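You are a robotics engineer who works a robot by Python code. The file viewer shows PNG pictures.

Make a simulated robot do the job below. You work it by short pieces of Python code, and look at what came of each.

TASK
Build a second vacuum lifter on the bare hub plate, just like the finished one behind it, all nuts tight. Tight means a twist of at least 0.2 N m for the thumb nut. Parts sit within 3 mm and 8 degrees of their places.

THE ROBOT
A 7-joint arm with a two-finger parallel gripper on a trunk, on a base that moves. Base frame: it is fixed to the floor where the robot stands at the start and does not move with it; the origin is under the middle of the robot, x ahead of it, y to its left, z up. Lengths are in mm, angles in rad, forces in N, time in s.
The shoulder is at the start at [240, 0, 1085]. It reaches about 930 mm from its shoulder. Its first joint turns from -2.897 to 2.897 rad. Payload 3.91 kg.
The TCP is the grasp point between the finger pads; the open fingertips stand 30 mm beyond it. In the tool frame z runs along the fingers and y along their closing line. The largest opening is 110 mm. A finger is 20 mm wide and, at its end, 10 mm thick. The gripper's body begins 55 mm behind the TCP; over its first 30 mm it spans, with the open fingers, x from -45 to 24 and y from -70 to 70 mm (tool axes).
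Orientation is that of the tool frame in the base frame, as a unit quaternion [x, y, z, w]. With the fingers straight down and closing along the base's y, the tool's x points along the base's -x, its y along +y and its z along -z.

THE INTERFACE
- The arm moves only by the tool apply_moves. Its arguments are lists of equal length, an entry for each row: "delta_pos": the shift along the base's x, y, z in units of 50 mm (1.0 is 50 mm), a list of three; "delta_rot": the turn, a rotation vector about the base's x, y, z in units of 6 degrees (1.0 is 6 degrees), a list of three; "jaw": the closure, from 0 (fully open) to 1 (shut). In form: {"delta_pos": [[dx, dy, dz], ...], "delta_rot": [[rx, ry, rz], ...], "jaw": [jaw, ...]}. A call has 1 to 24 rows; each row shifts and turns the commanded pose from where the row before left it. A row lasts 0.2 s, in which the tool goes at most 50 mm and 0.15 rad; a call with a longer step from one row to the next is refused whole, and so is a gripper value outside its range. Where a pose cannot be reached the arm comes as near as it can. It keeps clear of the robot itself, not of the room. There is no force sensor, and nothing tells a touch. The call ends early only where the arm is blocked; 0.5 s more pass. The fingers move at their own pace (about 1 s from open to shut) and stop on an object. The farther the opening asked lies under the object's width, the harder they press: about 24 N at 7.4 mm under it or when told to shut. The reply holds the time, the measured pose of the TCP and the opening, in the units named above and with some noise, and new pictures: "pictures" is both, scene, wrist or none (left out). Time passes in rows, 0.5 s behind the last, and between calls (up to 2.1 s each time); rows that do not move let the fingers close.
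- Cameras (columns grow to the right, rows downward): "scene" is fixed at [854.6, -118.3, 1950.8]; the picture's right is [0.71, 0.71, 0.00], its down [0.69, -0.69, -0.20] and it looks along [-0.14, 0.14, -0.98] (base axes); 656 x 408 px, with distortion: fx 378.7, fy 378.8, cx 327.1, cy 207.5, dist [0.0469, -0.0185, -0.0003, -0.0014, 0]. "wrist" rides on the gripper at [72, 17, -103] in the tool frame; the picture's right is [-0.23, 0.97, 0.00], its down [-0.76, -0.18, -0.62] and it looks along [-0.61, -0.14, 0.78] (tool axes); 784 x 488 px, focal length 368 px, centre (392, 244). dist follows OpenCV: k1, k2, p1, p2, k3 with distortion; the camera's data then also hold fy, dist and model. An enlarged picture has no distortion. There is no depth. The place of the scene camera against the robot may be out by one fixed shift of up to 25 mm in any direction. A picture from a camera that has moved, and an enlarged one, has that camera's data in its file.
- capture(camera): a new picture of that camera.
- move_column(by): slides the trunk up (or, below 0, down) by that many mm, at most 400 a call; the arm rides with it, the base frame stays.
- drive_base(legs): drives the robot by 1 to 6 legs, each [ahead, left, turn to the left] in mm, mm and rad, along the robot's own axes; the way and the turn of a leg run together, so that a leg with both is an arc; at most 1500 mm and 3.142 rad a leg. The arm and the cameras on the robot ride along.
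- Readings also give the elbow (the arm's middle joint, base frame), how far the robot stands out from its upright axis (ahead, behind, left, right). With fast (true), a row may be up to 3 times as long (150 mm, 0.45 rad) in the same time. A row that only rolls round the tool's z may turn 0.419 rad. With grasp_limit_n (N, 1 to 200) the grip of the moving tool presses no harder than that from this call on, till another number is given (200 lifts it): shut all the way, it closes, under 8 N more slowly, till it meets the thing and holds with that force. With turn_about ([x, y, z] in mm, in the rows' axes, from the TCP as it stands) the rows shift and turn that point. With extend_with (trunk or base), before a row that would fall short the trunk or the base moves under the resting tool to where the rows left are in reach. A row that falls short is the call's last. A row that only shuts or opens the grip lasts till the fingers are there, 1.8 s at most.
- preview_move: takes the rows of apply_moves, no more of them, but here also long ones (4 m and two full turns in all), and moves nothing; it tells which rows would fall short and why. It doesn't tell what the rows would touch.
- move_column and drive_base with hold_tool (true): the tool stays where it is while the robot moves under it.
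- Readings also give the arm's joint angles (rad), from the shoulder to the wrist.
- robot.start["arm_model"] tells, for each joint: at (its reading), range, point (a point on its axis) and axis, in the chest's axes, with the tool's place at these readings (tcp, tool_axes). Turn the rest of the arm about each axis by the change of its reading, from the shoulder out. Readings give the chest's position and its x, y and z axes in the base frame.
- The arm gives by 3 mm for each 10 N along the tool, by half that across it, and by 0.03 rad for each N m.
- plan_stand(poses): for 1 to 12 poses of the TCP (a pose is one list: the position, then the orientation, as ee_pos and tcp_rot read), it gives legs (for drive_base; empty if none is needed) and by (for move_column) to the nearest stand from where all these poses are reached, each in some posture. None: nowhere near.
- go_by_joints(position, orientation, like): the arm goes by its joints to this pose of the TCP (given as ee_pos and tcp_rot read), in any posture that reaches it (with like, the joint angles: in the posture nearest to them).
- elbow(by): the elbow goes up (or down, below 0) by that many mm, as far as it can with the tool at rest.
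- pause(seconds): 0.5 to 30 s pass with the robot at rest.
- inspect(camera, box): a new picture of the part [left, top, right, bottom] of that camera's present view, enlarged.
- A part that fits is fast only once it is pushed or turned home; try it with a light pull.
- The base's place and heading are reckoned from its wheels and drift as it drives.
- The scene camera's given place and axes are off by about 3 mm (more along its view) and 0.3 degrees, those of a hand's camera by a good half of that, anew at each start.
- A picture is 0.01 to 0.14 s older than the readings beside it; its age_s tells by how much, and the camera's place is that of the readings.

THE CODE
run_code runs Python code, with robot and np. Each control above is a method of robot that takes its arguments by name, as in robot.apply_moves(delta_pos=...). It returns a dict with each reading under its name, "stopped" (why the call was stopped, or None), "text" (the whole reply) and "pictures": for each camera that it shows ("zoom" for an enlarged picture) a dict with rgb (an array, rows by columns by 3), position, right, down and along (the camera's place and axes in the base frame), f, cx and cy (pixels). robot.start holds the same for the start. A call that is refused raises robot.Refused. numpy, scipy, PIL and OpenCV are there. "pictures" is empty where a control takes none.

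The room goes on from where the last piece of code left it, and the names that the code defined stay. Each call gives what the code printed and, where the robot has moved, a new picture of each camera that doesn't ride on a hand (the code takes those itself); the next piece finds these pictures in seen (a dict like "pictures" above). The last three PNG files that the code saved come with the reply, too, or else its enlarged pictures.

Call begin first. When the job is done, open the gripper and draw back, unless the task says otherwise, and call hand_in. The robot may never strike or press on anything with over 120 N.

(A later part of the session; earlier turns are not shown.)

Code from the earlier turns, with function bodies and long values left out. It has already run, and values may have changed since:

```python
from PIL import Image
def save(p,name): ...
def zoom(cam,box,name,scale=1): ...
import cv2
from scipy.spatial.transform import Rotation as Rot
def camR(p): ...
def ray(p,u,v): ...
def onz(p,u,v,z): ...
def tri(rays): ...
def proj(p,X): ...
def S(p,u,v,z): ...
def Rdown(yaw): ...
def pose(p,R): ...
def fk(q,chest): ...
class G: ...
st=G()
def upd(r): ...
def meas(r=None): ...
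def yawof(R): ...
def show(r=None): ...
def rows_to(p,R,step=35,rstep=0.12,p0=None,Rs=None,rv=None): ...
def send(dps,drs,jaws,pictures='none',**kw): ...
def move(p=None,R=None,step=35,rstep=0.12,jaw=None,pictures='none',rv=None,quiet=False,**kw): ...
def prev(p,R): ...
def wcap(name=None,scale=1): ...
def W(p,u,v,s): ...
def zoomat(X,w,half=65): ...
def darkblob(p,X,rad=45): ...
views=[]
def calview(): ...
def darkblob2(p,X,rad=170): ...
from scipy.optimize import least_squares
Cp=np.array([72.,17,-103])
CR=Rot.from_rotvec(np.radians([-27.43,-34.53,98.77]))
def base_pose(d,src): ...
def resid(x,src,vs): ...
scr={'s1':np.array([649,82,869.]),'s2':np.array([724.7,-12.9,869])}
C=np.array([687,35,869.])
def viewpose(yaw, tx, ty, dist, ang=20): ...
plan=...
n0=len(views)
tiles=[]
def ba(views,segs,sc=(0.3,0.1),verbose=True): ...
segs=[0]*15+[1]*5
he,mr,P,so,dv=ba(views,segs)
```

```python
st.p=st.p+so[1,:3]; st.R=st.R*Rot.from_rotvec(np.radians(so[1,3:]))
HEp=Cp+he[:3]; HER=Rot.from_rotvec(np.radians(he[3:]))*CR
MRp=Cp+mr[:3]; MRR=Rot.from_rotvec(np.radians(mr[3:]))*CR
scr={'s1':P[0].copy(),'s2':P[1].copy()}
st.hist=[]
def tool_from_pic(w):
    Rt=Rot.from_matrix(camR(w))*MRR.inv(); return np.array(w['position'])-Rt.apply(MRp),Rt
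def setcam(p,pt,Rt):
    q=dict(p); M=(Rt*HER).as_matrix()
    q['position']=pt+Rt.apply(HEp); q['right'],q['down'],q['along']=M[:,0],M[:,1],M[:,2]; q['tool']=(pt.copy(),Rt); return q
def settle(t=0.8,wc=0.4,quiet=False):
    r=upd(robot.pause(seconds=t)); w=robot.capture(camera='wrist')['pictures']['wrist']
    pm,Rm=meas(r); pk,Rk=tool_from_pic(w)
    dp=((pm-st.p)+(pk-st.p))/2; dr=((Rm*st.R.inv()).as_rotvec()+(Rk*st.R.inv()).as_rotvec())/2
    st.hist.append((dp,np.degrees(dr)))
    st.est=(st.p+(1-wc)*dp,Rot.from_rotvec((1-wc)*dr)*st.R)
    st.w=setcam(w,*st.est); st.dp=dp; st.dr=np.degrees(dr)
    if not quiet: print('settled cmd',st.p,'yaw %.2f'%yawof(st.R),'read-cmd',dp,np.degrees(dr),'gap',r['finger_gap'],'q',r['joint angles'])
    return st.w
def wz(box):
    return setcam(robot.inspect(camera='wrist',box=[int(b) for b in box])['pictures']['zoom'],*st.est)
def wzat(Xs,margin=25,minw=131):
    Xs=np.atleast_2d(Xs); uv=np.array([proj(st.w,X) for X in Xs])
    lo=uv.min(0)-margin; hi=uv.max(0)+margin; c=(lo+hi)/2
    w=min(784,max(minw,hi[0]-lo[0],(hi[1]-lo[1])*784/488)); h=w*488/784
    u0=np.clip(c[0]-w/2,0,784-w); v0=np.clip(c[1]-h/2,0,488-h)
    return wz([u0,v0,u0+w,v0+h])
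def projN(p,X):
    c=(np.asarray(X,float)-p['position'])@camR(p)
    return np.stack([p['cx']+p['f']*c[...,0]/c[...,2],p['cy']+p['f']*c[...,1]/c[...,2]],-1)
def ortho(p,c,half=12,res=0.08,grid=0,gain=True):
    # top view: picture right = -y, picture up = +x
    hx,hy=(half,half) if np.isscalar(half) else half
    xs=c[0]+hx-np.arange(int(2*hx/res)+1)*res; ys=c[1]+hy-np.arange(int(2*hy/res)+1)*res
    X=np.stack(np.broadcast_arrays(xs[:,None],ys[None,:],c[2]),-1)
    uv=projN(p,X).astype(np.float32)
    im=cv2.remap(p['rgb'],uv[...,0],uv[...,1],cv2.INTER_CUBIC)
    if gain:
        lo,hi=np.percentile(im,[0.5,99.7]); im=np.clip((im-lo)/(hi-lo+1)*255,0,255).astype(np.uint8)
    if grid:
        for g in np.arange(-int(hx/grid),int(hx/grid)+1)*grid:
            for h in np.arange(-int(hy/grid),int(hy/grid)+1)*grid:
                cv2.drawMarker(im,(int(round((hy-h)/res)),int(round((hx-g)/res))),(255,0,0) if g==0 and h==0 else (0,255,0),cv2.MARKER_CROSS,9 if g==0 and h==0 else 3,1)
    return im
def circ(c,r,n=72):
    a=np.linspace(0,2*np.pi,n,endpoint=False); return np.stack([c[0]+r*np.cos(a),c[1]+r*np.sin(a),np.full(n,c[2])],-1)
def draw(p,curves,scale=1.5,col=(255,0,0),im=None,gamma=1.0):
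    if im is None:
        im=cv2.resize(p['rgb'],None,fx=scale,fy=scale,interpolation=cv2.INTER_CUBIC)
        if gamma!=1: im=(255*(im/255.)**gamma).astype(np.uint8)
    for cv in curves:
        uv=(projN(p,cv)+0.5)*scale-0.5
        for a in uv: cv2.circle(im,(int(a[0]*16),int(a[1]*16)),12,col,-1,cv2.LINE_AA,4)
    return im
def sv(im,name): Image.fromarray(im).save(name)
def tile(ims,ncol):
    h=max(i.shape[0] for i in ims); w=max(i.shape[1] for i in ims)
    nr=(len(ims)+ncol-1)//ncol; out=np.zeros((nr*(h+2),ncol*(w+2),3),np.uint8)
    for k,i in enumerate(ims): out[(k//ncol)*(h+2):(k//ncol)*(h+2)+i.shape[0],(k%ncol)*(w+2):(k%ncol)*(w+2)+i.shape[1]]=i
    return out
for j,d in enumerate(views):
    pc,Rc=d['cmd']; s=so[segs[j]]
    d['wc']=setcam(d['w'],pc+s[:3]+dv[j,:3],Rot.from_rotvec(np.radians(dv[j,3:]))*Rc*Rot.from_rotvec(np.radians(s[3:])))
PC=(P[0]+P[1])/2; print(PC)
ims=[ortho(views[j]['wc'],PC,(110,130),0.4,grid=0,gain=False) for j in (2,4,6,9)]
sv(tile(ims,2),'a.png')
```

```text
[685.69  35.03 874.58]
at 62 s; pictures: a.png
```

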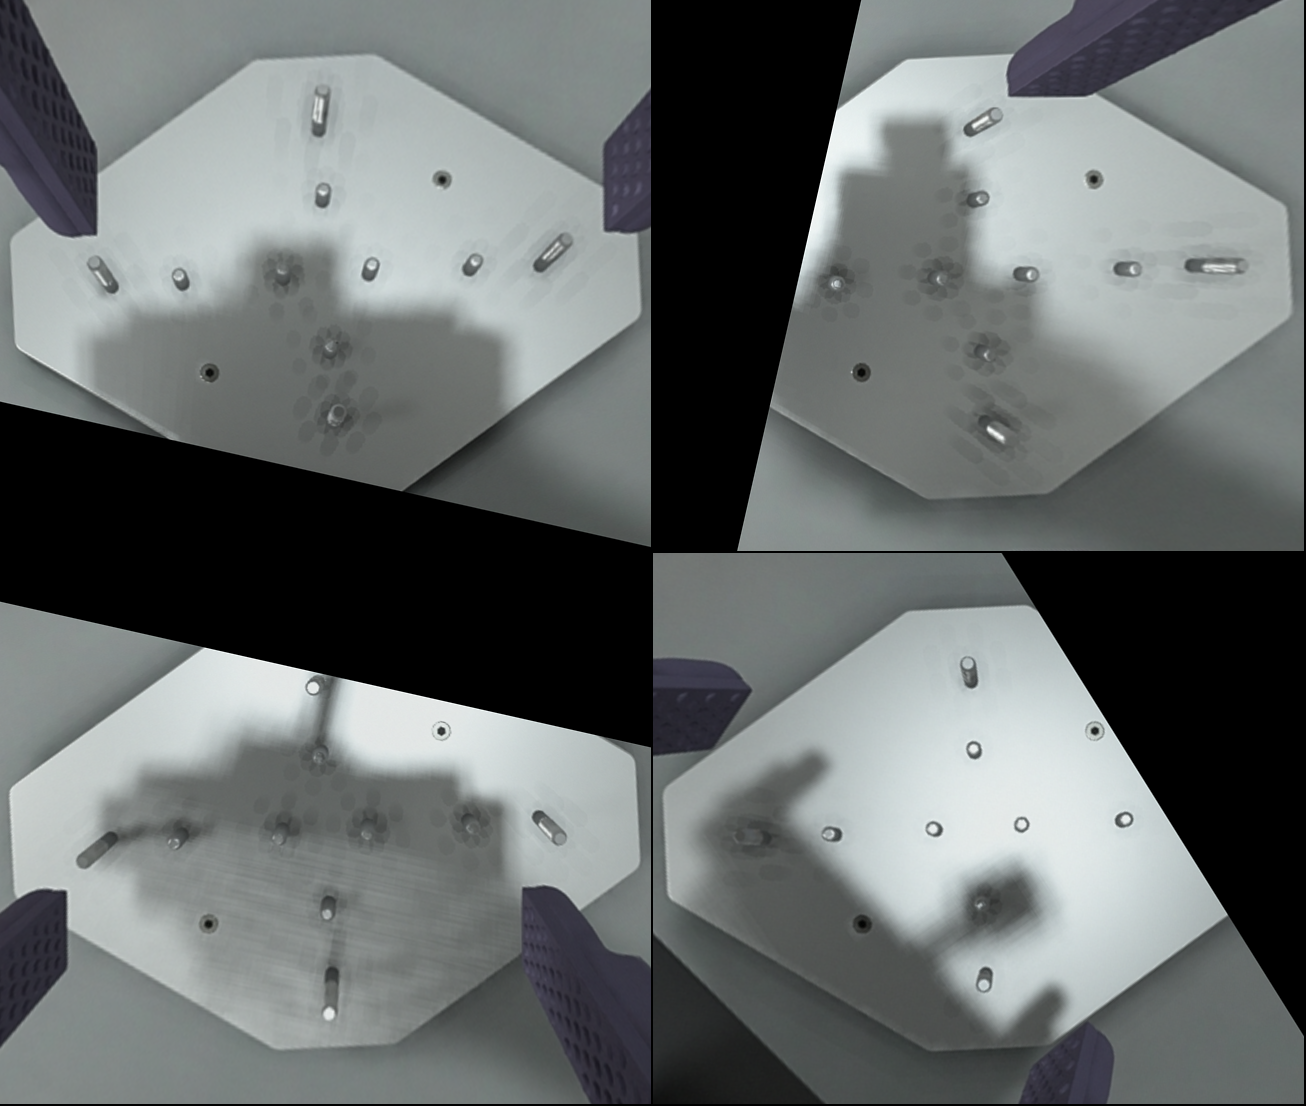

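```python
def solve_pose(obs,pt,Rt,sp=0.8,sr=0.1,si=0.06):
    # obs: list of (X, normalized xy)
    def f(x):
        p=pt+x[:3]; R=Rot.from_rotvec(np.radians(x[3:]))*Rt
        o=p+R.apply(HEp); Rc=R*HER; out=[]
        for X,n in obs:
            c=Rc.inv().apply(X-o); out+=list((c[:2]/c[2]-n)*c[2]/si)
        return np.r_[out,x[:3]/sp,x[3:]/sr]
    s=least_squares(f,np.zeros(6)); x=s.x
    return pt+x[:3],Rot.from_rotvec(np.radians(x[3:]))*Rt,x,np.abs(s.fun[:-6]).max()*si
def nrm(p,uv): return np.array([(uv[0]-p['cx'])/p['f'],(uv[1]-p['cy'])/p['f']])
def anchor(keys=('s1','s2'),quiet=False,rad=70):
    obs=[];tl=[]
    for k in keys:
        X=scr[k]; u,v=proj(st.w,X)
        if not(10<u<774 and 10<v<478): continue
        p=wzat(X); uv,n=darkblob2(p,X,rad)
        d=np.linalg.norm(X-p['position']); cosv=(p['position'][2]-X[2])/d; dz=(X-p['position'])@p['along']
        area=n*(dz/p['f'])**2*(dz/d)/cosv
        im=p['rgb'].copy()
        ok=7<area<14 and np.isfinite(uv).all()
        if ok:
            obs.append((X,nrm(p,uv))); cv2.drawMarker(im,(int(round(uv[0])),int(round(uv[1]))),(255,0,0),cv2.MARKER_CROSS,8,1)
        tl.append(cv2.getRectSubPix(im,(160,160),tuple(map(float,proj(p,X)))))
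        if not quiet: print('  ',k,'area %.1f'%area,ok)
    st.atiles=tl; st.obs=obs
    if obs:
        p,R,x,e=solve_pose(obs,*st.est); st.est=(p,R); st.w=setcam(st.w,p,R)
        if not quiet: print('  anchored',len(obs),x,'res %.2f'%e,' true-cmd',p-st.p,np.degrees((R*st.R.inv()).as_rotvec()))
    return len(obs)
th=np.radians(3.0)
def platept(a,b,h,th_=None):
    t=th if th_ is None else th_
    return PC+np.array([a*np.cos(t)-b*np.sin(t),a*np.sin(t)+b*np.cos(t),h])
pins={'sA':(0,86,21),'pA':(0,58,9),'c1':(0,17,9),'c2':(0,-17,9),'pD':(0,-58,9),'sD':(0,-86,21),'sB':(-59,0,21),'pB':(-31,0,9),'pC':(31,0,9),'sC':(59,0,21)}
pv=[]
for yaw,z in [(0,990),(-90,1010),(-180,990)]:
    a=np.radians(yaw); off=-45*np.array([np.cos(a),np.sin(a),0])
    move(np.array([PC[0],PC[1],z])+off,yaw,rstep=0.14,quiet=True); settle(); anchor()
    pv.append({k:wzat(platept(v[0],v[1],v[2]/2)) for k,v in pins.items()})
def pintiles(keys):
    ims=[]
    for d in pv:
        for k in keys:
            a,b,h=pins[k]; p=d[k]
            im=draw(p,[circ(platept(a,b,0),3,24),circ(platept(a,b,h),2.0,16)],scale=1)
            ims.append(cv2.getRectSubPix(im,(250,250),tuple(map(float,proj(p,platept(a,b,h/2))))))
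    return tile(ims,len(keys))
sv(pintiles(['sA','sD','sB','sC']),'a.png'); sv(pintiles(['pA','c1','c2','pD','pB','pC']),'b.png')
```

```text
settled cmd [640.69  35.03 990.  ] yaw 0.00 read-cmd [ 0.14 -0.49 -2.22] [-0.25 -0.13 -0.06] gap 110.1 q [1.004, 1.801, -1.393, 2.11, -1.288, 1.606, -2.011]
   s1 area 10.1 True
   s2 area 12.7 True
  anchored 2 [-0.71 -1.04  0.53 -0.07 -0.02  0.06] res 0.02  true-cmd [-0.63 -1.33 -0.8 ] [-0.22 -0.09  0.03]
settled cmd [ 685.69   80.03 1010.  ] yaw -90.00 read-cmd [ 0.56  0.34 -0.27] [ 0.05  0.2  -0.01] gap 110.1 q [0.826, 1.89, -1.449, 1.913, -1.227, 1.574, -0.464]
   s1 area 9.8 True
   s2 area 37.8 False
  anchored 1 [-0.15  0.85 -0.23  0.03  0.   -0.01] res 0.00  true-cmd [ 0.19  1.06 -0.39] [ 0.06  0.12 -0.02]
settled cmd [730.69  35.03 990.  ] yaw -180.00 read-cmd [ 1.08 -1.11 -0.22] [ 0.01 -0.03  0.04] gap 110.1 q [0.855, 1.89, -1.545, 1.791, -1.255, 1.527, 0.932]
   s1 area 10.5 True
   s2 area 9.8 True
  anchored 2 [ 0.39  0.2   0.16  0.   -0.01 -0.03] res 0.01  true-cmd [ 1.04 -0.47  0.03] [ 0.01 -0.03 -0.  ]
at 71 s; pictures: scene, a.png, b.png
```

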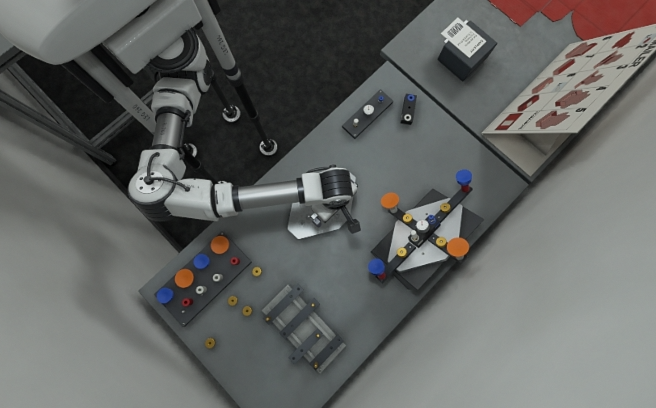

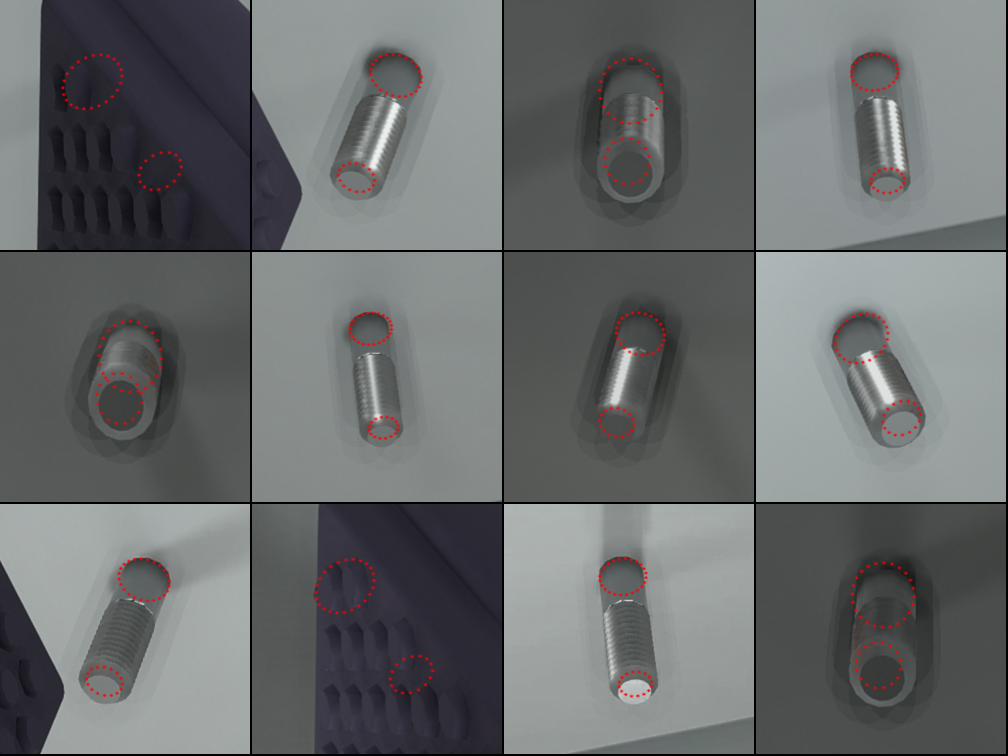

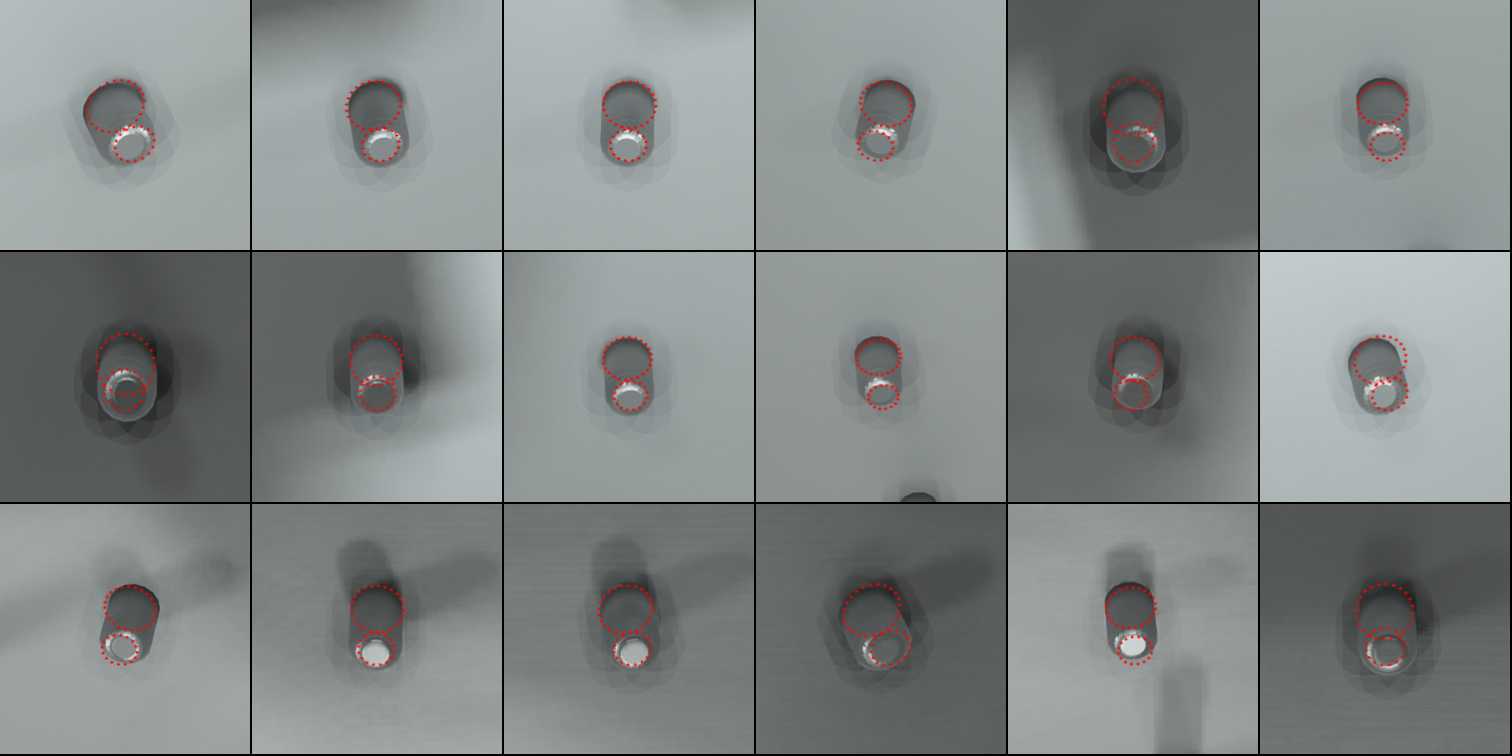

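```python
ann={'sA':(0,[None,(122,406),(104,686)]),'sD':(1,[(355,181),(382,430),None]),'sB':(2,[(630,167),(619,424),(634,691)]),'sC':(3,[(886,185),(900,423),(883,671)]),
'pA':(0,[(131,146),(127,392),(124,648)]),'c1':(1,[(382,147),(377,396),(376,654)]),'c2':(2,[(627,147),(629,398),(633,653)]),'pD':(3,[(880,143),(880,394),(884,650)]),'pB':(4,[(1136,147),(1135,394),(1133,645)]),'pC':(5,[(1385,142),(1383,395),(1386,651)])}
tops={}
for k,(col,l) in ann.items():
    rs=[]
    a,b,h=pins[k]
    for j,uv in enumerate(l):
        if uv is None: continue
        p=pv[j][k]; c=proj(p,platept(a,b,h/2)); rs.append(ray(p,uv[0]-252*col-124.5+c[0],uv[1]-252*j-124.5+c[1]))
    X,e=tri(rs); tops[k]=X; d=X-PC
    print(k,X,e,'plate coords',np.array([d[0]*np.cos(th)+d[1]*np.sin(th),-d[0]*np.sin(th)+d[1]*np.cos(th),d[2]]))
```

```text
sA [681.43 120.48 897.01] [0.01, 0.01] plate coords [ 0.21 85.55 22.43]
sD [690.07 -50.66 896.42] [0.1, 0.1] plate coords [ -0.11 -85.81  21.84]
sB [627.08  32.22 896.84] [0.11, 0.33, 0.26] plate coords [-58.68   0.25  22.27]
sC [744.33  37.89 896.54] [0.12, 0.14, 0.15] plate coords [58.71 -0.22 21.96]
pA [682.82  92.53 883.57] [0.1, 0.13, 0.21] plate coords [ 0.14 57.56  8.99]
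c1 [684.7   52.07 884.45] [0.07, 0.07, 0.09] plate coords [-0.1  17.07  9.87]
c2 [686.41  18.05 884.27] [0.05, 0.06, 0.03] plate coords [ -0.17 -17.     9.69]
pD [688.51 -22.28 883.59] [0.04, 0.1, 0.07] plate coords [ -0.19 -57.38   9.02]
pB [655.34  33.48 883.5 ] [0.12, 0.14, 0.08] plate coords [-30.39   0.04   8.92]
pC [716.02  36.61 883.48] [0.07, 0.09, 0.08] plate coords [30.36 -0.01  8.9 ]
at 71 s; pictures: none, as the robot has not moved
```

```python
th=np.radians(2.86)
pins={'sA':(0,85.7,22.1),'pA':(0,57.5,9),'c1':(0,17,9.8),'c2':(0,-17,9.8),'pD':(0,-57.5,9),'sD':(0,-85.7,22.1),'sB':(-58.7,0,22.1),'pB':(-30.4,0,9),'pC':(30.4,0,9),'sC':(58.7,0,22.1)}
zz=robot.inspect(camera='scene',box=[0,0,400,260])['pictures']['zoom']
for n,uv,z in [('foot',(380,512),0),('foot2',(585,335),0),('tablecorner',(110,175),858),('tc2',(0,250),858),('mat edge',(585,795),0),('mat edge',(300,490),0)]:
    print(n,S(zz,*uv,z))
move([730,35,1030],-90,rstep=0.14,quiet=True)
print(prev([830,-230,1020],0))
move([830,-230,1020],0,rstep=0.14); settle(); sv(cv2.resize(st.w['rgb'],None,fx=1.5,fy=1.5),'a.png')
```

```text
foot [-398.51 -457.61    0.  ]
foot2 [-399.48   -3.67    0.  ]
tablecorner [-315.97 -277.69  858.  ]
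tc2 [-325.51 -403.69  858.  ]
mat edge [ 207.29 -523.56    0.  ]
mat edge [-524.64 -528.77    0.  ]
every row is in reach
t 76.3 p [ 831.4 -228.8 1019.2] yaw 0.12 dp [ 1.4  1.2 -0.8] dR(deg) [0.34 0.23 0.11] gap 110.1 q [0.93, 1.733, -1.419, 1.101, -1.485, 1.782, -2.948] elb [481.8, -263.1, 1146.3] chestz 1082.2  
settled cmd [ 830. -230. 1020.] yaw 0.00 read-cmd [ 0.42  0.67 -0.45] [ 0.1   0.09 -0.23] gap 110.1 q [0.932, 1.735, -1.419, 1.105, -1.487, 1.78, -2.944]
at 77 s; pictures: scene, a.png
```

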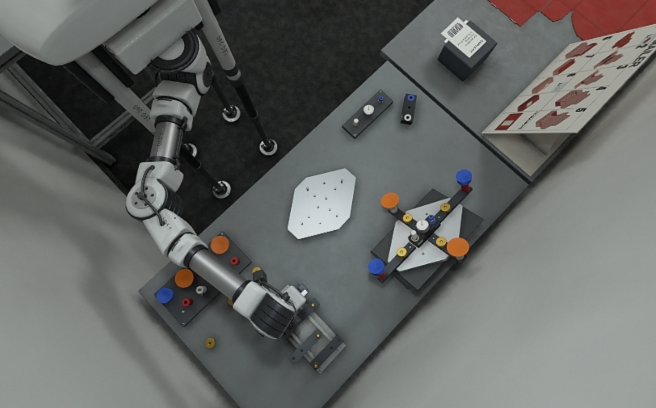

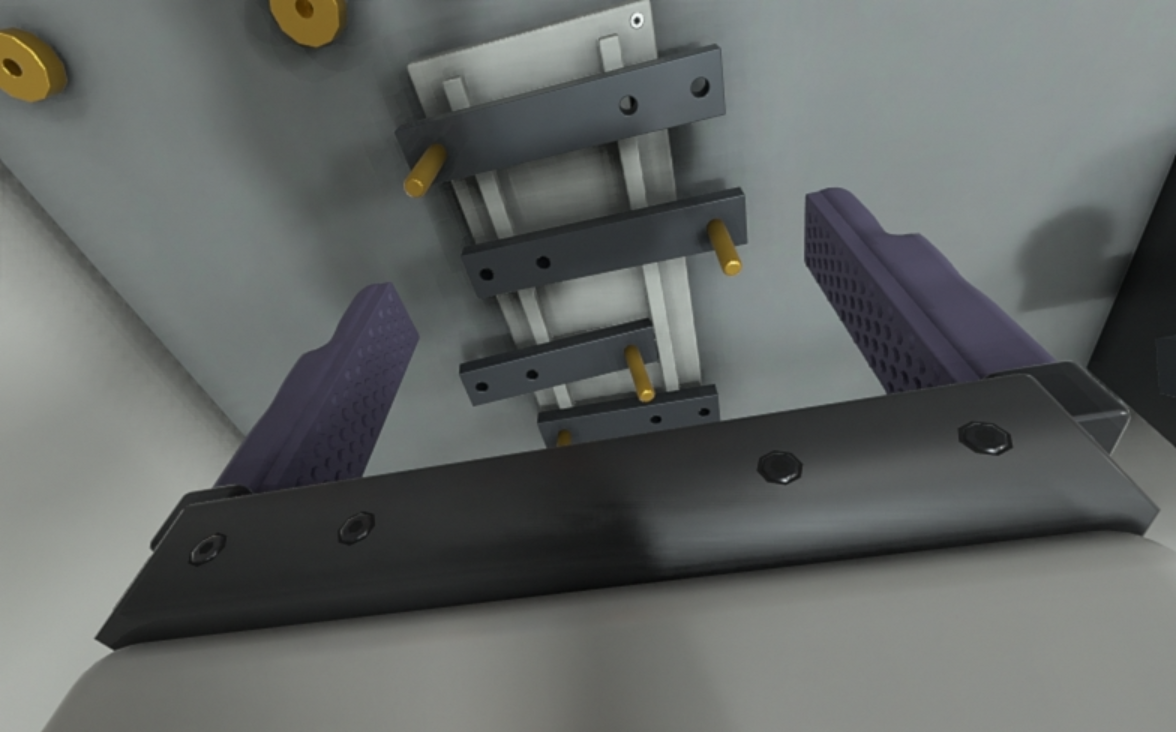

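```python
move([760,-150,1030],-60,rstep=0.14)
r=upd(robot.drive_base(legs=[[90,-120,0]])); print(r['text'])
r=upd(robot.pause(seconds=1)); print(r['text'])
```

```text
t 79.1 p [ 759.3 -150.9 1030.8] yaw -60.16 dp [-0.7 -0.9  0.8] dR(deg) [-0.14  0.21 -0.16] gap 110.1 q [1.089, 1.824, -1.438, 1.557, -1.318, 1.709, -1.588] elb [429.7, -292.1, 1177.1] chestz 1084.7  
clock: 81.0
ee_pos: [848.5, -270.1, 1029.8]
tcp_rot: [0.499, 0.866, -0.001, -0.004]
finger_gap: 110.1
joint angles: [1.087, 1.822, -1.438, 1.555, -1.316, 1.709, -1.593]
elbow: [520.7, -410.1, 1178.1]
trunk travel left (down, up): [-600.0, 83.0]
robot x, y, heading: [90.9, -116.6, -0.003]
stands out: [826.0, 340.0, 340.0, 362.0]
chest position: [230.3, -119.8, 1086.0]
chest axes: [[1.0, 0.0, -0.0002], [0.0, 1.0, 0.0002], [0.0002, -0.0002, 1.0]]
clock: 82.0
ee_pos: [848.6, -270.3, 1030.1]
tcp_rot: [0.499, 0.866, -0.001, -0.003]
finger_gap: 110.1
joint angles: [1.087, 1.822, -1.438, 1.555, -1.316, 1.709, -1.593]
elbow: [521.5, -410.4, 1178.4]
trunk travel left (down, up): [-600.0, 83.0]
robot x, y, heading: [91.1, -116.9, -0.003]
stands out: [826.0, 340.0, 340.0, 362.0]
chest position: [230.4, -119.9, 1086.0]
chest axes: [[1.0, 0.0, 0.0], [0.0, 1.0, 0.0], [0.0, 0.0, 1.0]]
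at 82 s; pictures: scene
```

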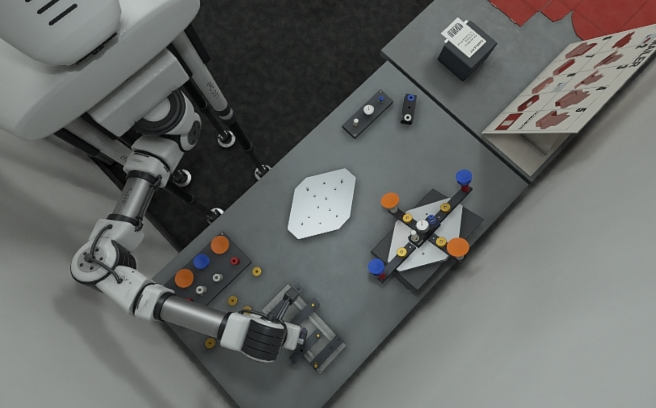

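```python
def rebase(n=None):
    h=st.hist if n is None else st.hist[-n:]
    dp=np.mean([a for a,b in h],0); dr=np.mean([b for a,b in h],0)
    st.p=st.p+dp; st.R=Rot.from_rotvec(np.radians(dr))*st.R; st.hist=[]
    print('rebased by',dp,dr,'from',len(h))
def reset_cmd():
    st.p,st.R=meas(); st.hist=[]
reset_cmd(); settle(); rebase()
def refind_plate(yaws=(0,-90,-180),z=1000):
    global PC,th,scr
    data=[]
    for yaw in yaws:
        a=np.radians(yaw); off=-20*np.array([np.cos(a),np.sin(a),0])
        move(np.array([PC[0],PC[1],z])+off,yaw,rstep=0.14,quiet=True); settle()
        for k,X in scr.items():
            u,v=proj(st.w,X)
            if not(10<u<774 and 10<v<478): continue
            p=wzat(X); uv,n=darkblob2(p,X,120)
            d=np.linalg.norm(X-p['position']); cosv=(p['position'][2]-X[2])/d; dz=(X-p['position'])@p['along']
            area=n*(dz/p['f'])**2*(dz/d)/cosv
            Y=onz(p,*uv,X[2]); print('  ',k,Y-X,'area %.1f'%area)
            if 7<area<14: data.append((k,ray(p,*uv)))
    new={}
    for k in scr:
        new[k],e=tri([r for kk,r in data if kk==k]); print(k,new[k],new[k]-scr[k],e)
    return new
new=refind_plate()
```

```text
settled cmd [ 848.6 -270.3 1030.1] yaw -59.90 read-cmd [-0.34 -0.01  0.35] [-0.04  0.01 -0.09] gap 110.1 q [1.087, 1.822, -1.438, 1.555, -1.316, 1.709, -1.593]
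rebased by [-0.34 -0.01  0.35] [-0.04  0.01 -0.09] from 1
settled cmd [ 665.69   35.03 1000.  ] yaw -0.00 read-cmd [-1.22  0.97  0.48] [-0.18 -0.   -0.34] gap 110.1 q [0.714, 1.815, -1.339, 2.201, -1.239, 1.613, -1.614]
   s1 [-0.12 -1.69  0.  ] area 9.9
   s2 [ 0.01 -1.58  0.  ] area 11.9
settled cmd [ 685.69   55.03 1000.  ] yaw -90.00 read-cmd [2.22 1.76 0.27] [-0.14  0.29 -0.02] gap 110.1 q [0.658, 1.916, -1.424, 2.107, -1.196, 1.518, -0.108]
   s1 [ 0.28 -2.02  0.  ] area 9.6
   s2 [ 0.28 -2.1   0.  ] area 11.9
settled cmd [ 705.69   35.03 1000.  ] yaw -180.00 read-cmd [ 1.12 -0.17 -0.22] [ 0.12  0.06 -0.16] gap 110.1 q [0.71, 1.916, -1.433, 2.079, -1.203, 1.517, 1.386]
   s1 [-0.16 -2.32  0.  ] area 10.6
   s2 [-0.12 -2.19  0.  ] area 9.9
s1 [646.99  79.56 874.45] [-0.02 -2.02 -0.1 ] [0.34, 0.27, 0.34]
s2 [724.44 -13.4  874.76] [ 0.06 -1.9   0.16] [0.36, 0.22, 0.3]
at 93 s; pictures: scene, 227_zoom.png, 231_zoom.png, 232_zoom.png
```

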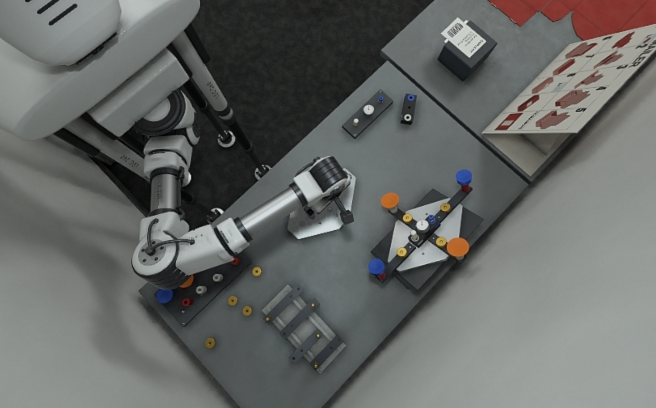

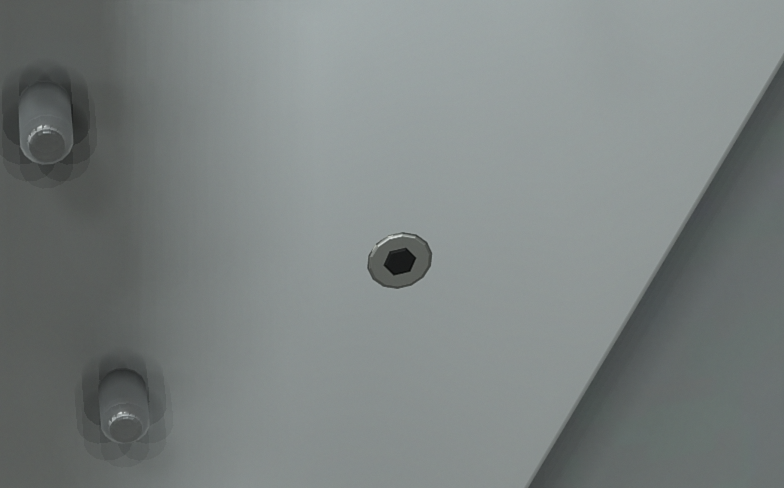

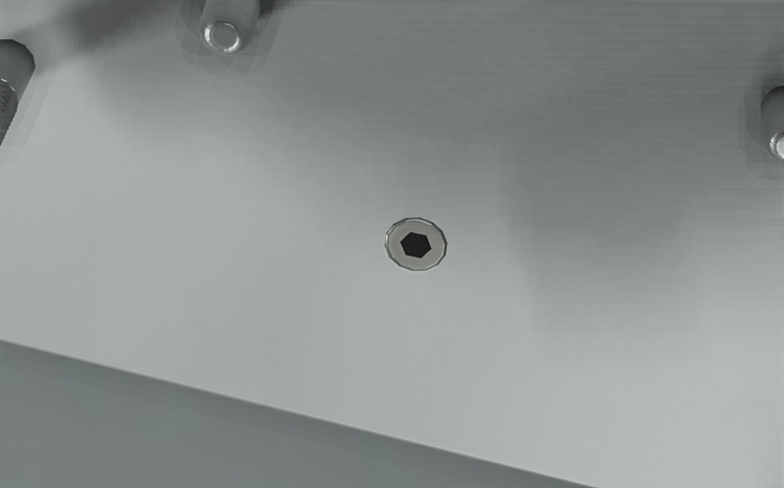

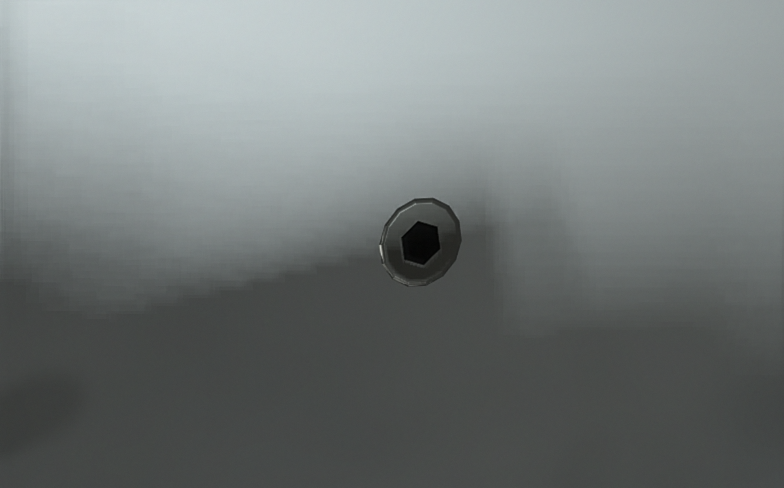

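```python
def set_plate(new):
    global PC,th,scr
    a0=np.arctan2(*(scr['s1']-scr['s2'])[[1,0]]); a1=np.arctan2(*(new['s1']-new['s2'])[[1,0]])
    c=(new['s1']+new['s2'])/2; c[2]=PC[2]; d=a1-a0; Rz=Rot.from_euler('z',d)
    scr={k:c+Rz.apply(v-PC) for k,v in scr.items()}; th+=d; PC=c; print('plate',PC,np.degrees(th))
set_plate(new); rebase()
move([800,-100,1020],-90,rstep=0.14,quiet=True)
rv=[]
for p,yaw in [([850,-260,1010],-90),([930,-260,1010],-90),([900,-240,1020],-180),([900,-220,1010],-268)]:
    t=prev(p,yaw)
    if 'every' not in t: print(t); continue
    move(p,yaw,rstep=0.14,quiet=True); settle()
    rv.append(dict(w=st.w,z=wz([190,0,620,268])))
sv(tile([ortho(d['z'],[895,-245,884],(115,90),0.35,gain=False) for d in rv],2),'a.png')
```

```text
plate [685.72  33.08 874.58] 2.926973163818373
rebased by [0.71 0.85 0.18] [-0.06  0.12 -0.17] from 3
settled cmd [ 850. -260. 1010.] yaw -90.00 read-cmd [-1.02  1.17 -0.27] [-0.14  0.05  0.06] gap 110.1 q [1.072, 1.721, -1.388, 1.593, -1.415, 1.751, -1.021]
settled cmd [ 930. -260. 1010.] yaw -90.00 read-cmd [-0.67  1.75  0.66] [-0.11  0.05  0.01] gap 110.1 q [0.846, 1.735, -1.442, 1.222, -1.461, 1.749, -1.176]
settled cmd [ 900. -240. 1020.] yaw 180.00 read-cmd [ 0.66  0.5  -1.13] [0.15 0.13 0.05] gap 110.1 q [0.916, 1.787, -1.464, 1.379, -1.372, 1.714, 0.489]
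settled cmd [ 900. -220. 1010.] yaw 92.00 read-cmd [ 0.76  0.04 -0.64] [ 0.02 -0.21 -0.06] gap 110.1 q [0.901, 1.866, -1.574, 1.408, -1.281, 1.611, 2.051]
at 107 s; pictures: scene, a.png
```

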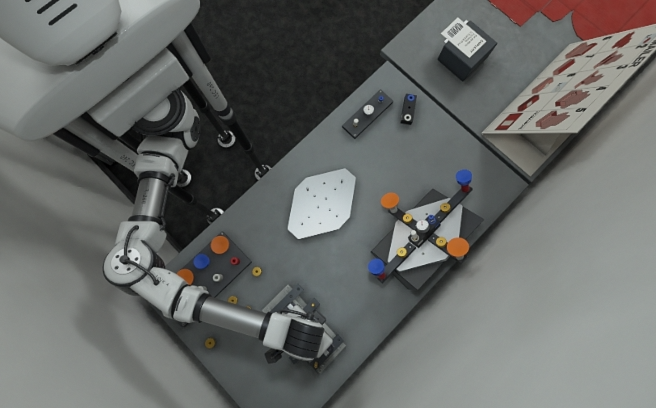

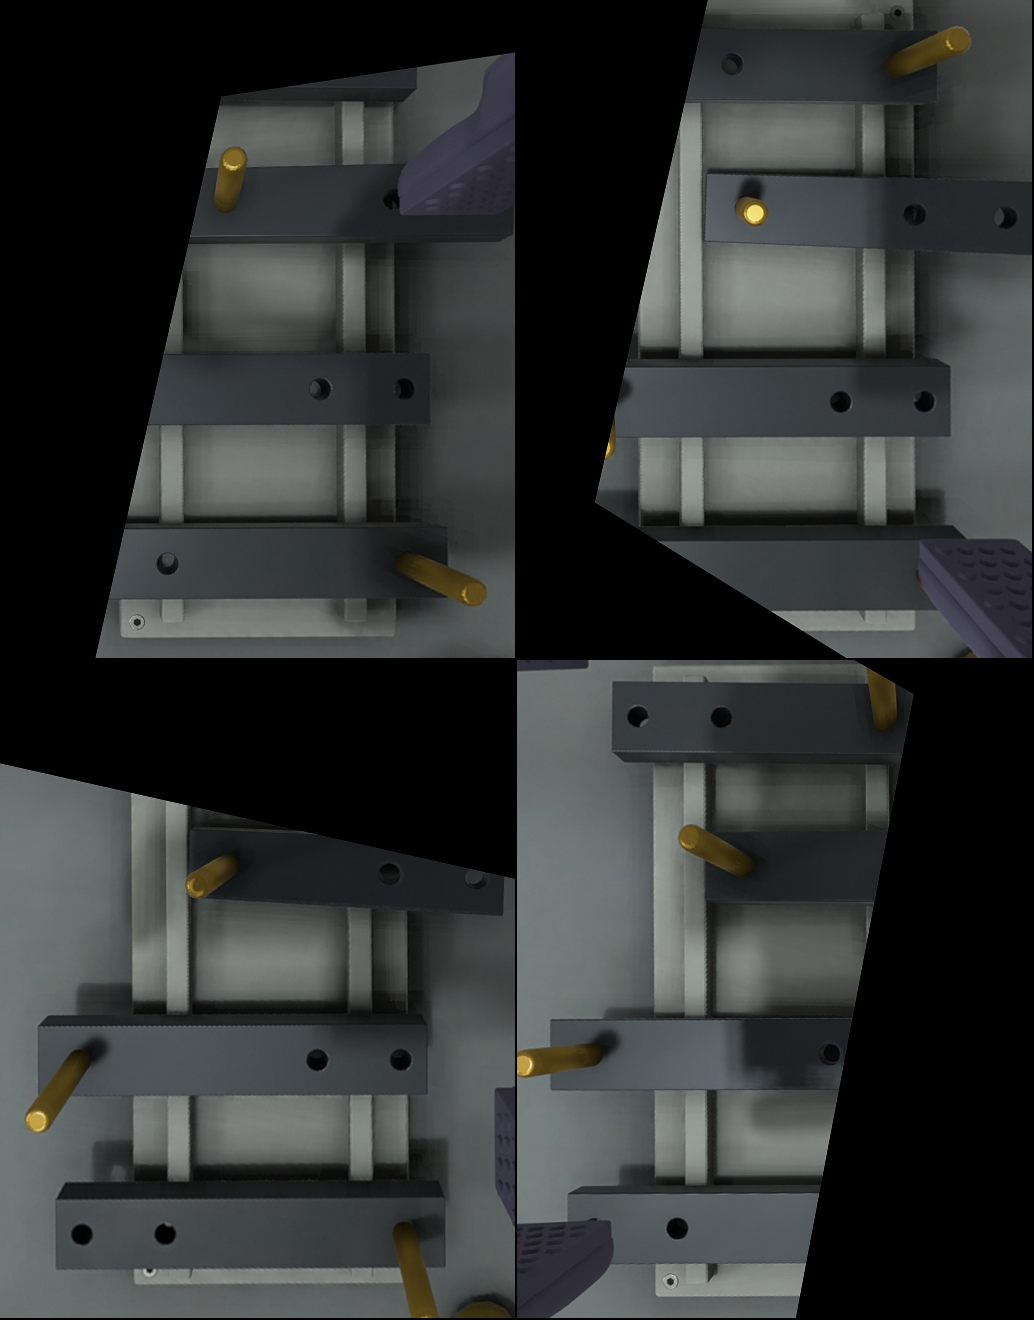

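```python
def oray(p,c,half,res,col,row):
    X=np.array([c[0]+half[0]-row*res,c[1]+half[1]-col*res,c[2]]); d=X-p['position']; return p['position'],d/np.linalg.norm(d)
A={'1s':{0:(167,563),2:(165,1234),3:(677,1228)},'1p':{2:(82,1234)},'2s':{0:(320,388),1:(840,401),2:(317,1059),3:(830,1053)},'2p':{0:(403,388),1:(924,401),2:(400,1059)},
'3s':{0:(394,199),1:(914,214),2:(390,873)},'3p':{1:(1005,217),2:(475,878)},'4s':{1:(732,63),3:(721,717)},'4p':{3:(637,716)},
'3g':{0:(234,160),1:(755,213),2:(196,887),3:(690,837)},'2g':{2:(36,1121),3:(524,1064)}}
H={}
for k,d in A.items():
    rs=[oray(rv[j]['z'],[895,-245,884],(115,90),0.35,uv[0]-517*(j%2),uv[1]-660*(j//2)) for j,uv in d.items()]
    if len(rs)>1: H[k],e=tri(rs); print(k,H[k],e)
    else: o,dd=rs[0]; H[k]=o+dd*(890.5-o[2])/dd[2]; print(k,H[k],'single')
sv(cv2.resize(rv[2]['w']['rgb'],None,fx=1.5,fy=1.5),'a.png');sv(cv2.resize(rv[3]['z']['rgb'],None,fx=1.5,fy=1.5),'b.png')
```

```text
1s [ 813.64 -213.28  890.18] [0.87, 0.63, 0.39]
1p [ 813.54 -185.62  890.5 ] single
2s [ 873.08 -265.25  891.22] [1.11, 1.05, 0.51, 0.28]
2p [ 873.32 -293.18  891.95] [1.0, 1.08, 0.67]
3s [ 936.6  -289.37  893.47] [1.08, 1.1, 0.79]
3p [ 935.17 -318.17  896.14] [0.6, 0.6]
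4s [ 986.51 -228.72  891.96] [0.03, 0.03]
4p [ 987.52 -199.72  890.5 ] single
3g [ 937.76 -228.75  924.27] [1.1, 0.75, 0.13, 0.46]
2g [ 872.25 -184.06  929.31] [0.08, 0.08]
at 107 s; pictures: a.png, b.png
```

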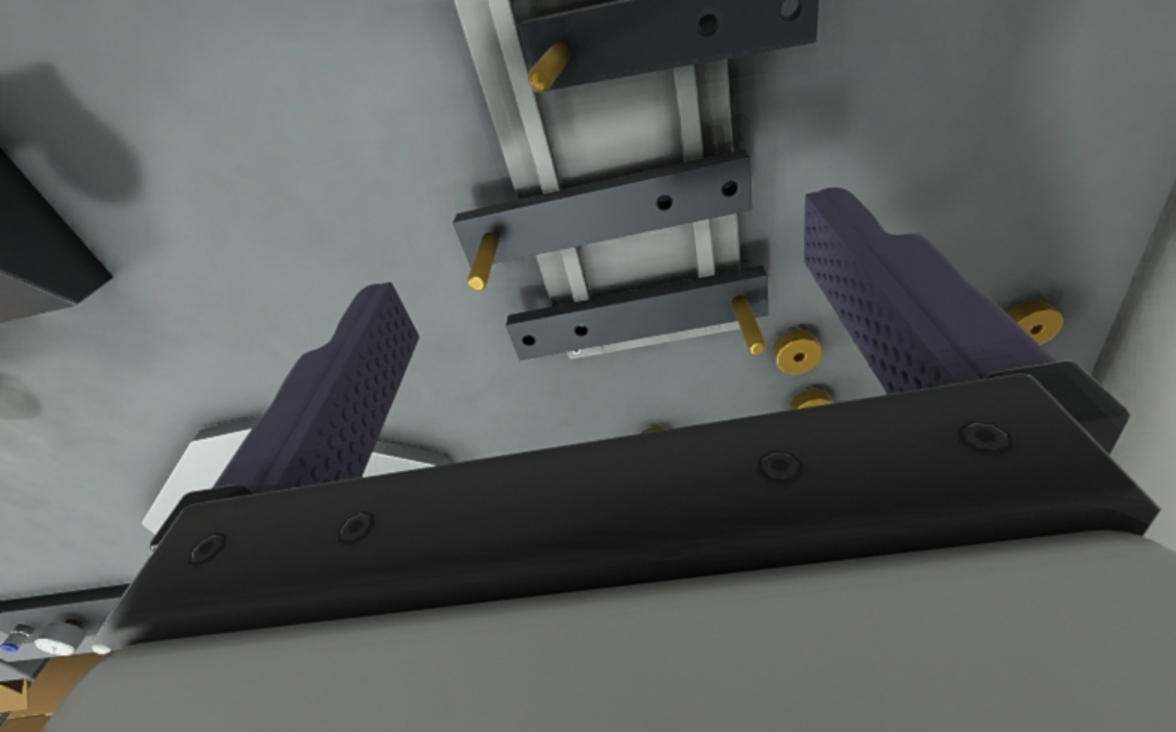

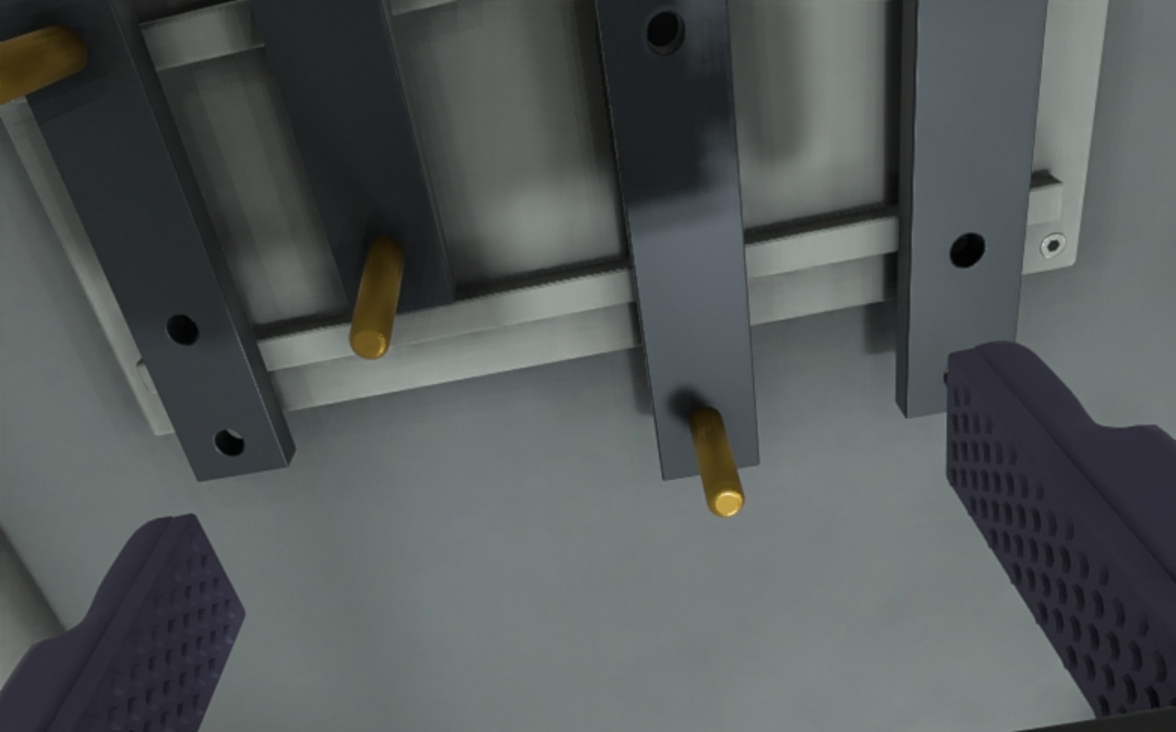

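```python
def grip(gap=None,jaw=None,n=1,**kw):
    j=jaw if jaw is not None else 1-gap/110.
    r=send([np.zeros(3)]*n,[np.zeros(3)]*n,[j]*n,**kw); print('gap',r['finger_gap'],'t',r['clock']); return r
def T(pts,tool=None):
    p,R=tool or st.est; return p+R.apply(np.array(pts,float))
def line(a,b,n=12): return np.linspace(a,b,n)
def fingercurves(g):
    cs=[]
    for s in(-1,1):
        y=s*g/2
        cs+= [T(line([-10,y,30],[10,y,30],9)),T(line([10,y,30],[10,y,0],7)),T(line([-10,y,30],[-10,y,0],7))]
    return cs
fp=[]
for g in (110,60,25):
    grip(g); settle(quiet=True); gg=st.last['finger_gap']
    for s in (-1,1):
        p=wzat(T([[0,s*gg/2,22]])); fp.append((gg,s,p,draw(p,fingercurves(gg),scale=0.8,gamma=0.6)))
sv(tile([f[3] for f in fp],2),'a.png')
```

```text
gap 110.1 t 107.3
gap 60.3 t 109.3
gap 25.4 t 111.3
at 112 s; pictures: scene, a.png
```

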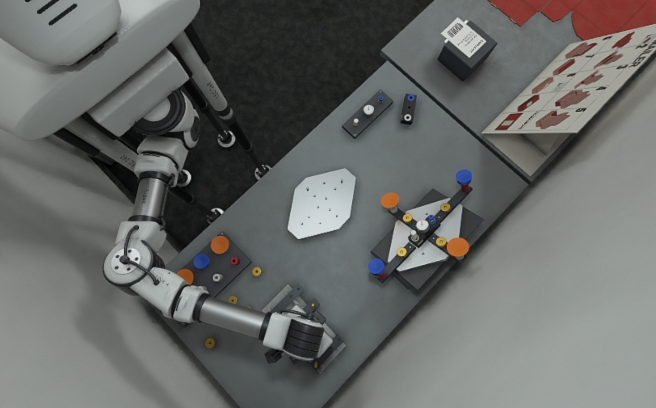

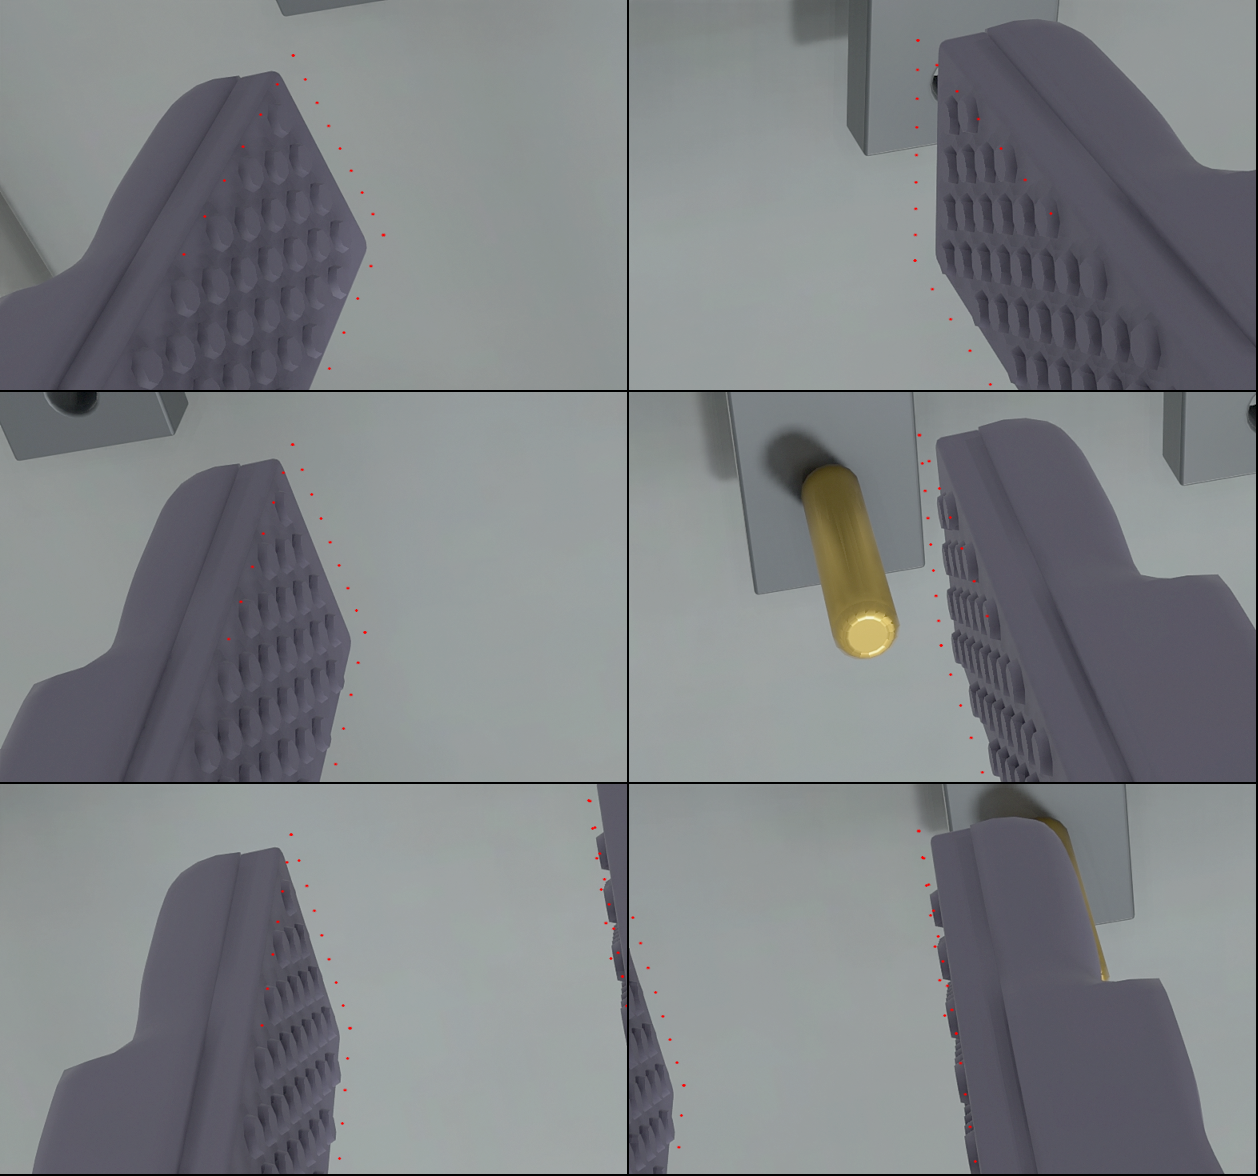

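```python
def toolray(p,u,v):
    o,d=ray(p,u,v); pt,Rt=p['tool']; return Rt.inv().apply(o-pt),Rt.inv().apply(d)
def fr(i,u,v):
    gg,s,p,_=fp[i]; o,d=toolray(p,(u-629*(i%2)+.5)/0.8-.5,(v-392*(i//2)+.5)/0.8-.5); return o-np.array([0,s*gg/2,0]),d
print('L near',tri([fr(0,278,70),fr(2,279,458),fr(4,280,847)]))
print('L far',tri([fr(0,367,246),fr(2,351,640),fr(4,340,1037)]))
print('R near',tri([fr(1,940,41),fr(3,937,437),fr(5,931,837)]))
print(HEp)
```

```text
L near (array([10.02, -0.78, 27.78]), [0.09, 0.04, 0.07])
L far (array([-9.04, -0.55, 27.2 ]), [0.13, 0.15, 0.03])
R near (array([10.6 ,  1.02, 27.44]), [0.11, 0.12, 0.18])
[  73.86   15.26 -106.8 ]
at 112 s; pictures: none, as the robot has not moved
```

```python
from scipy.ndimage import map_coordinates
from scipy.optimize import minimize
def prep(p,s=1.2):
    if '_g' not in p: p['_g']=[cv2.GaussianBlur(np.sqrt(p['rgb'][...,i].astype(np.float32)+4),(0,0),s) for i in range(3)]
    return p['_g']
def samp(p,X):
    uv=projN(p,X); return np.stack([map_coordinates(g,[uv[...,1],uv[...,0]],order=1,mode='nearest') for g in prep(p)],-1)
def cscore(p,C,r,ax=None,arc=(0,360),d=0.15,n=60):
    C=np.atleast_2d(C); a=np.radians(np.linspace(arc[0],arc[1],n,endpoint=False))
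    U=np.stack([np.cos(a),np.sin(a),0*a],-1)
    if ax is not None: U=ax.apply(U)
    g=samp(p,C[:,None,:]+(r+d)*U)-samp(p,C[:,None,:]+(r-d)*U)
    return np.sqrt(np.linalg.norm(g,axis=-1)+0.02).mean(1)
def fitc(p,c,r,rng=2.5,rr=0.0,ax=None,arc=(0,360),step=0.15):
    c=np.array(c,float); g=np.arange(-rng,rng+1e-6,step); D=np.stack(np.meshgrid(g,g,[0.]),-1).reshape(-1,3)
    if ax is not None: D=ax.apply(D)
    best=None
    for r_ in (np.arange(r-rr,r+rr+1e-6,0.15) if rr else [r]):
        s=cscore(p,c+D,r_,ax,arc); i=s.argmax()
        if best is None or s[i]>best[0]: best=(s[i],c+D[i],r_)
    s0,c1,r1=best
    def mk(x):
        d=np.array([x[0],x[1],0.]); return c1+(ax.apply(d) if ax is not None else d)
    f=lambda x:-cscore(p,mk(x),r1+(x[2] if rr else 0),ax,arc,d=0.1,n=120)[0]
    o=minimize(f,np.zeros(3),method='Nelder-Mead',options=dict(initial_simplex=np.vstack([np.zeros(3),np.eye(3)*0.08]),xatol=0.005,fatol=1e-5))
    return mk(o.x),r1+(o.x[2] if rr else 0),-o.fun
def circa(c,r,ax=None,n=36):
    a=np.linspace(0,2*np.pi,n,endpoint=False); U=np.stack([np.cos(a),np.sin(a),0*a],-1)
    return np.array(c)+r*(ax.apply(U) if ax is not None else U)
TIP=28.0
grip(46)
move([813.6,-235,975],-180,rstep=0.14,quiet=True)
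move([813.6,-238,935],-90,rstep=0.14,quiet=True); settle()
def holes(cs,r=3.75,rr=0.4,ax=None,rng=2.5,name='a.png',extra=(),margin=30):
    p=wzat(cs,margin=margin); out=[]
    for c in cs:
        c1,r1,s=fitc(p,c,r,rng,rr,ax); out.append(c1); print('  hole',c1,'r %.2f score %.2f'%(r1,s),'tool',st.est[1].inv().apply(c1-st.est[0]))
    if len(out)==2: d=out[0]-out[1]; print('  spacing %.2f dir %.2f'%(np.linalg.norm(d),np.degrees(np.arctan2(d[1],d[0]))))
    im=draw(p,[circa(c,r,ax) for c in out],scale=1.3,gamma=0.6)
    if len(extra): im=draw(p,extra,scale=1.3,col=(0,255,0),im=im)
    if name: sv(im,name)
    st.hp=p; st.him=im
    return np.array(out)
h=holes([[813.6,-213.3,891],[813.5,-185.6,891]])
sv(st.w['rgb'],'b.png')
```

```text
gap 46.2 t 112.9
settled cmd [ 813.6 -238.   935. ] yaw -90.00 read-cmd [-0.62 -0.56  0.4 ] [ 0.21  0.09 -0.11] gap 46.2 q [1.145, 1.635, -1.473, 1.799, -1.482, 1.649, -0.908]
  hole [ 814.23 -213.16  891.  ] r 3.82 score 1.19 tool [25.08  1.02 44.3 ]
  hole [ 814.06 -184.65  891.  ] r 3.85 score 1.51 tool [53.59  0.81 44.36]
  spacing 28.51 dir -89.65
at 119 s; pictures: scene, a.png, b.png
```

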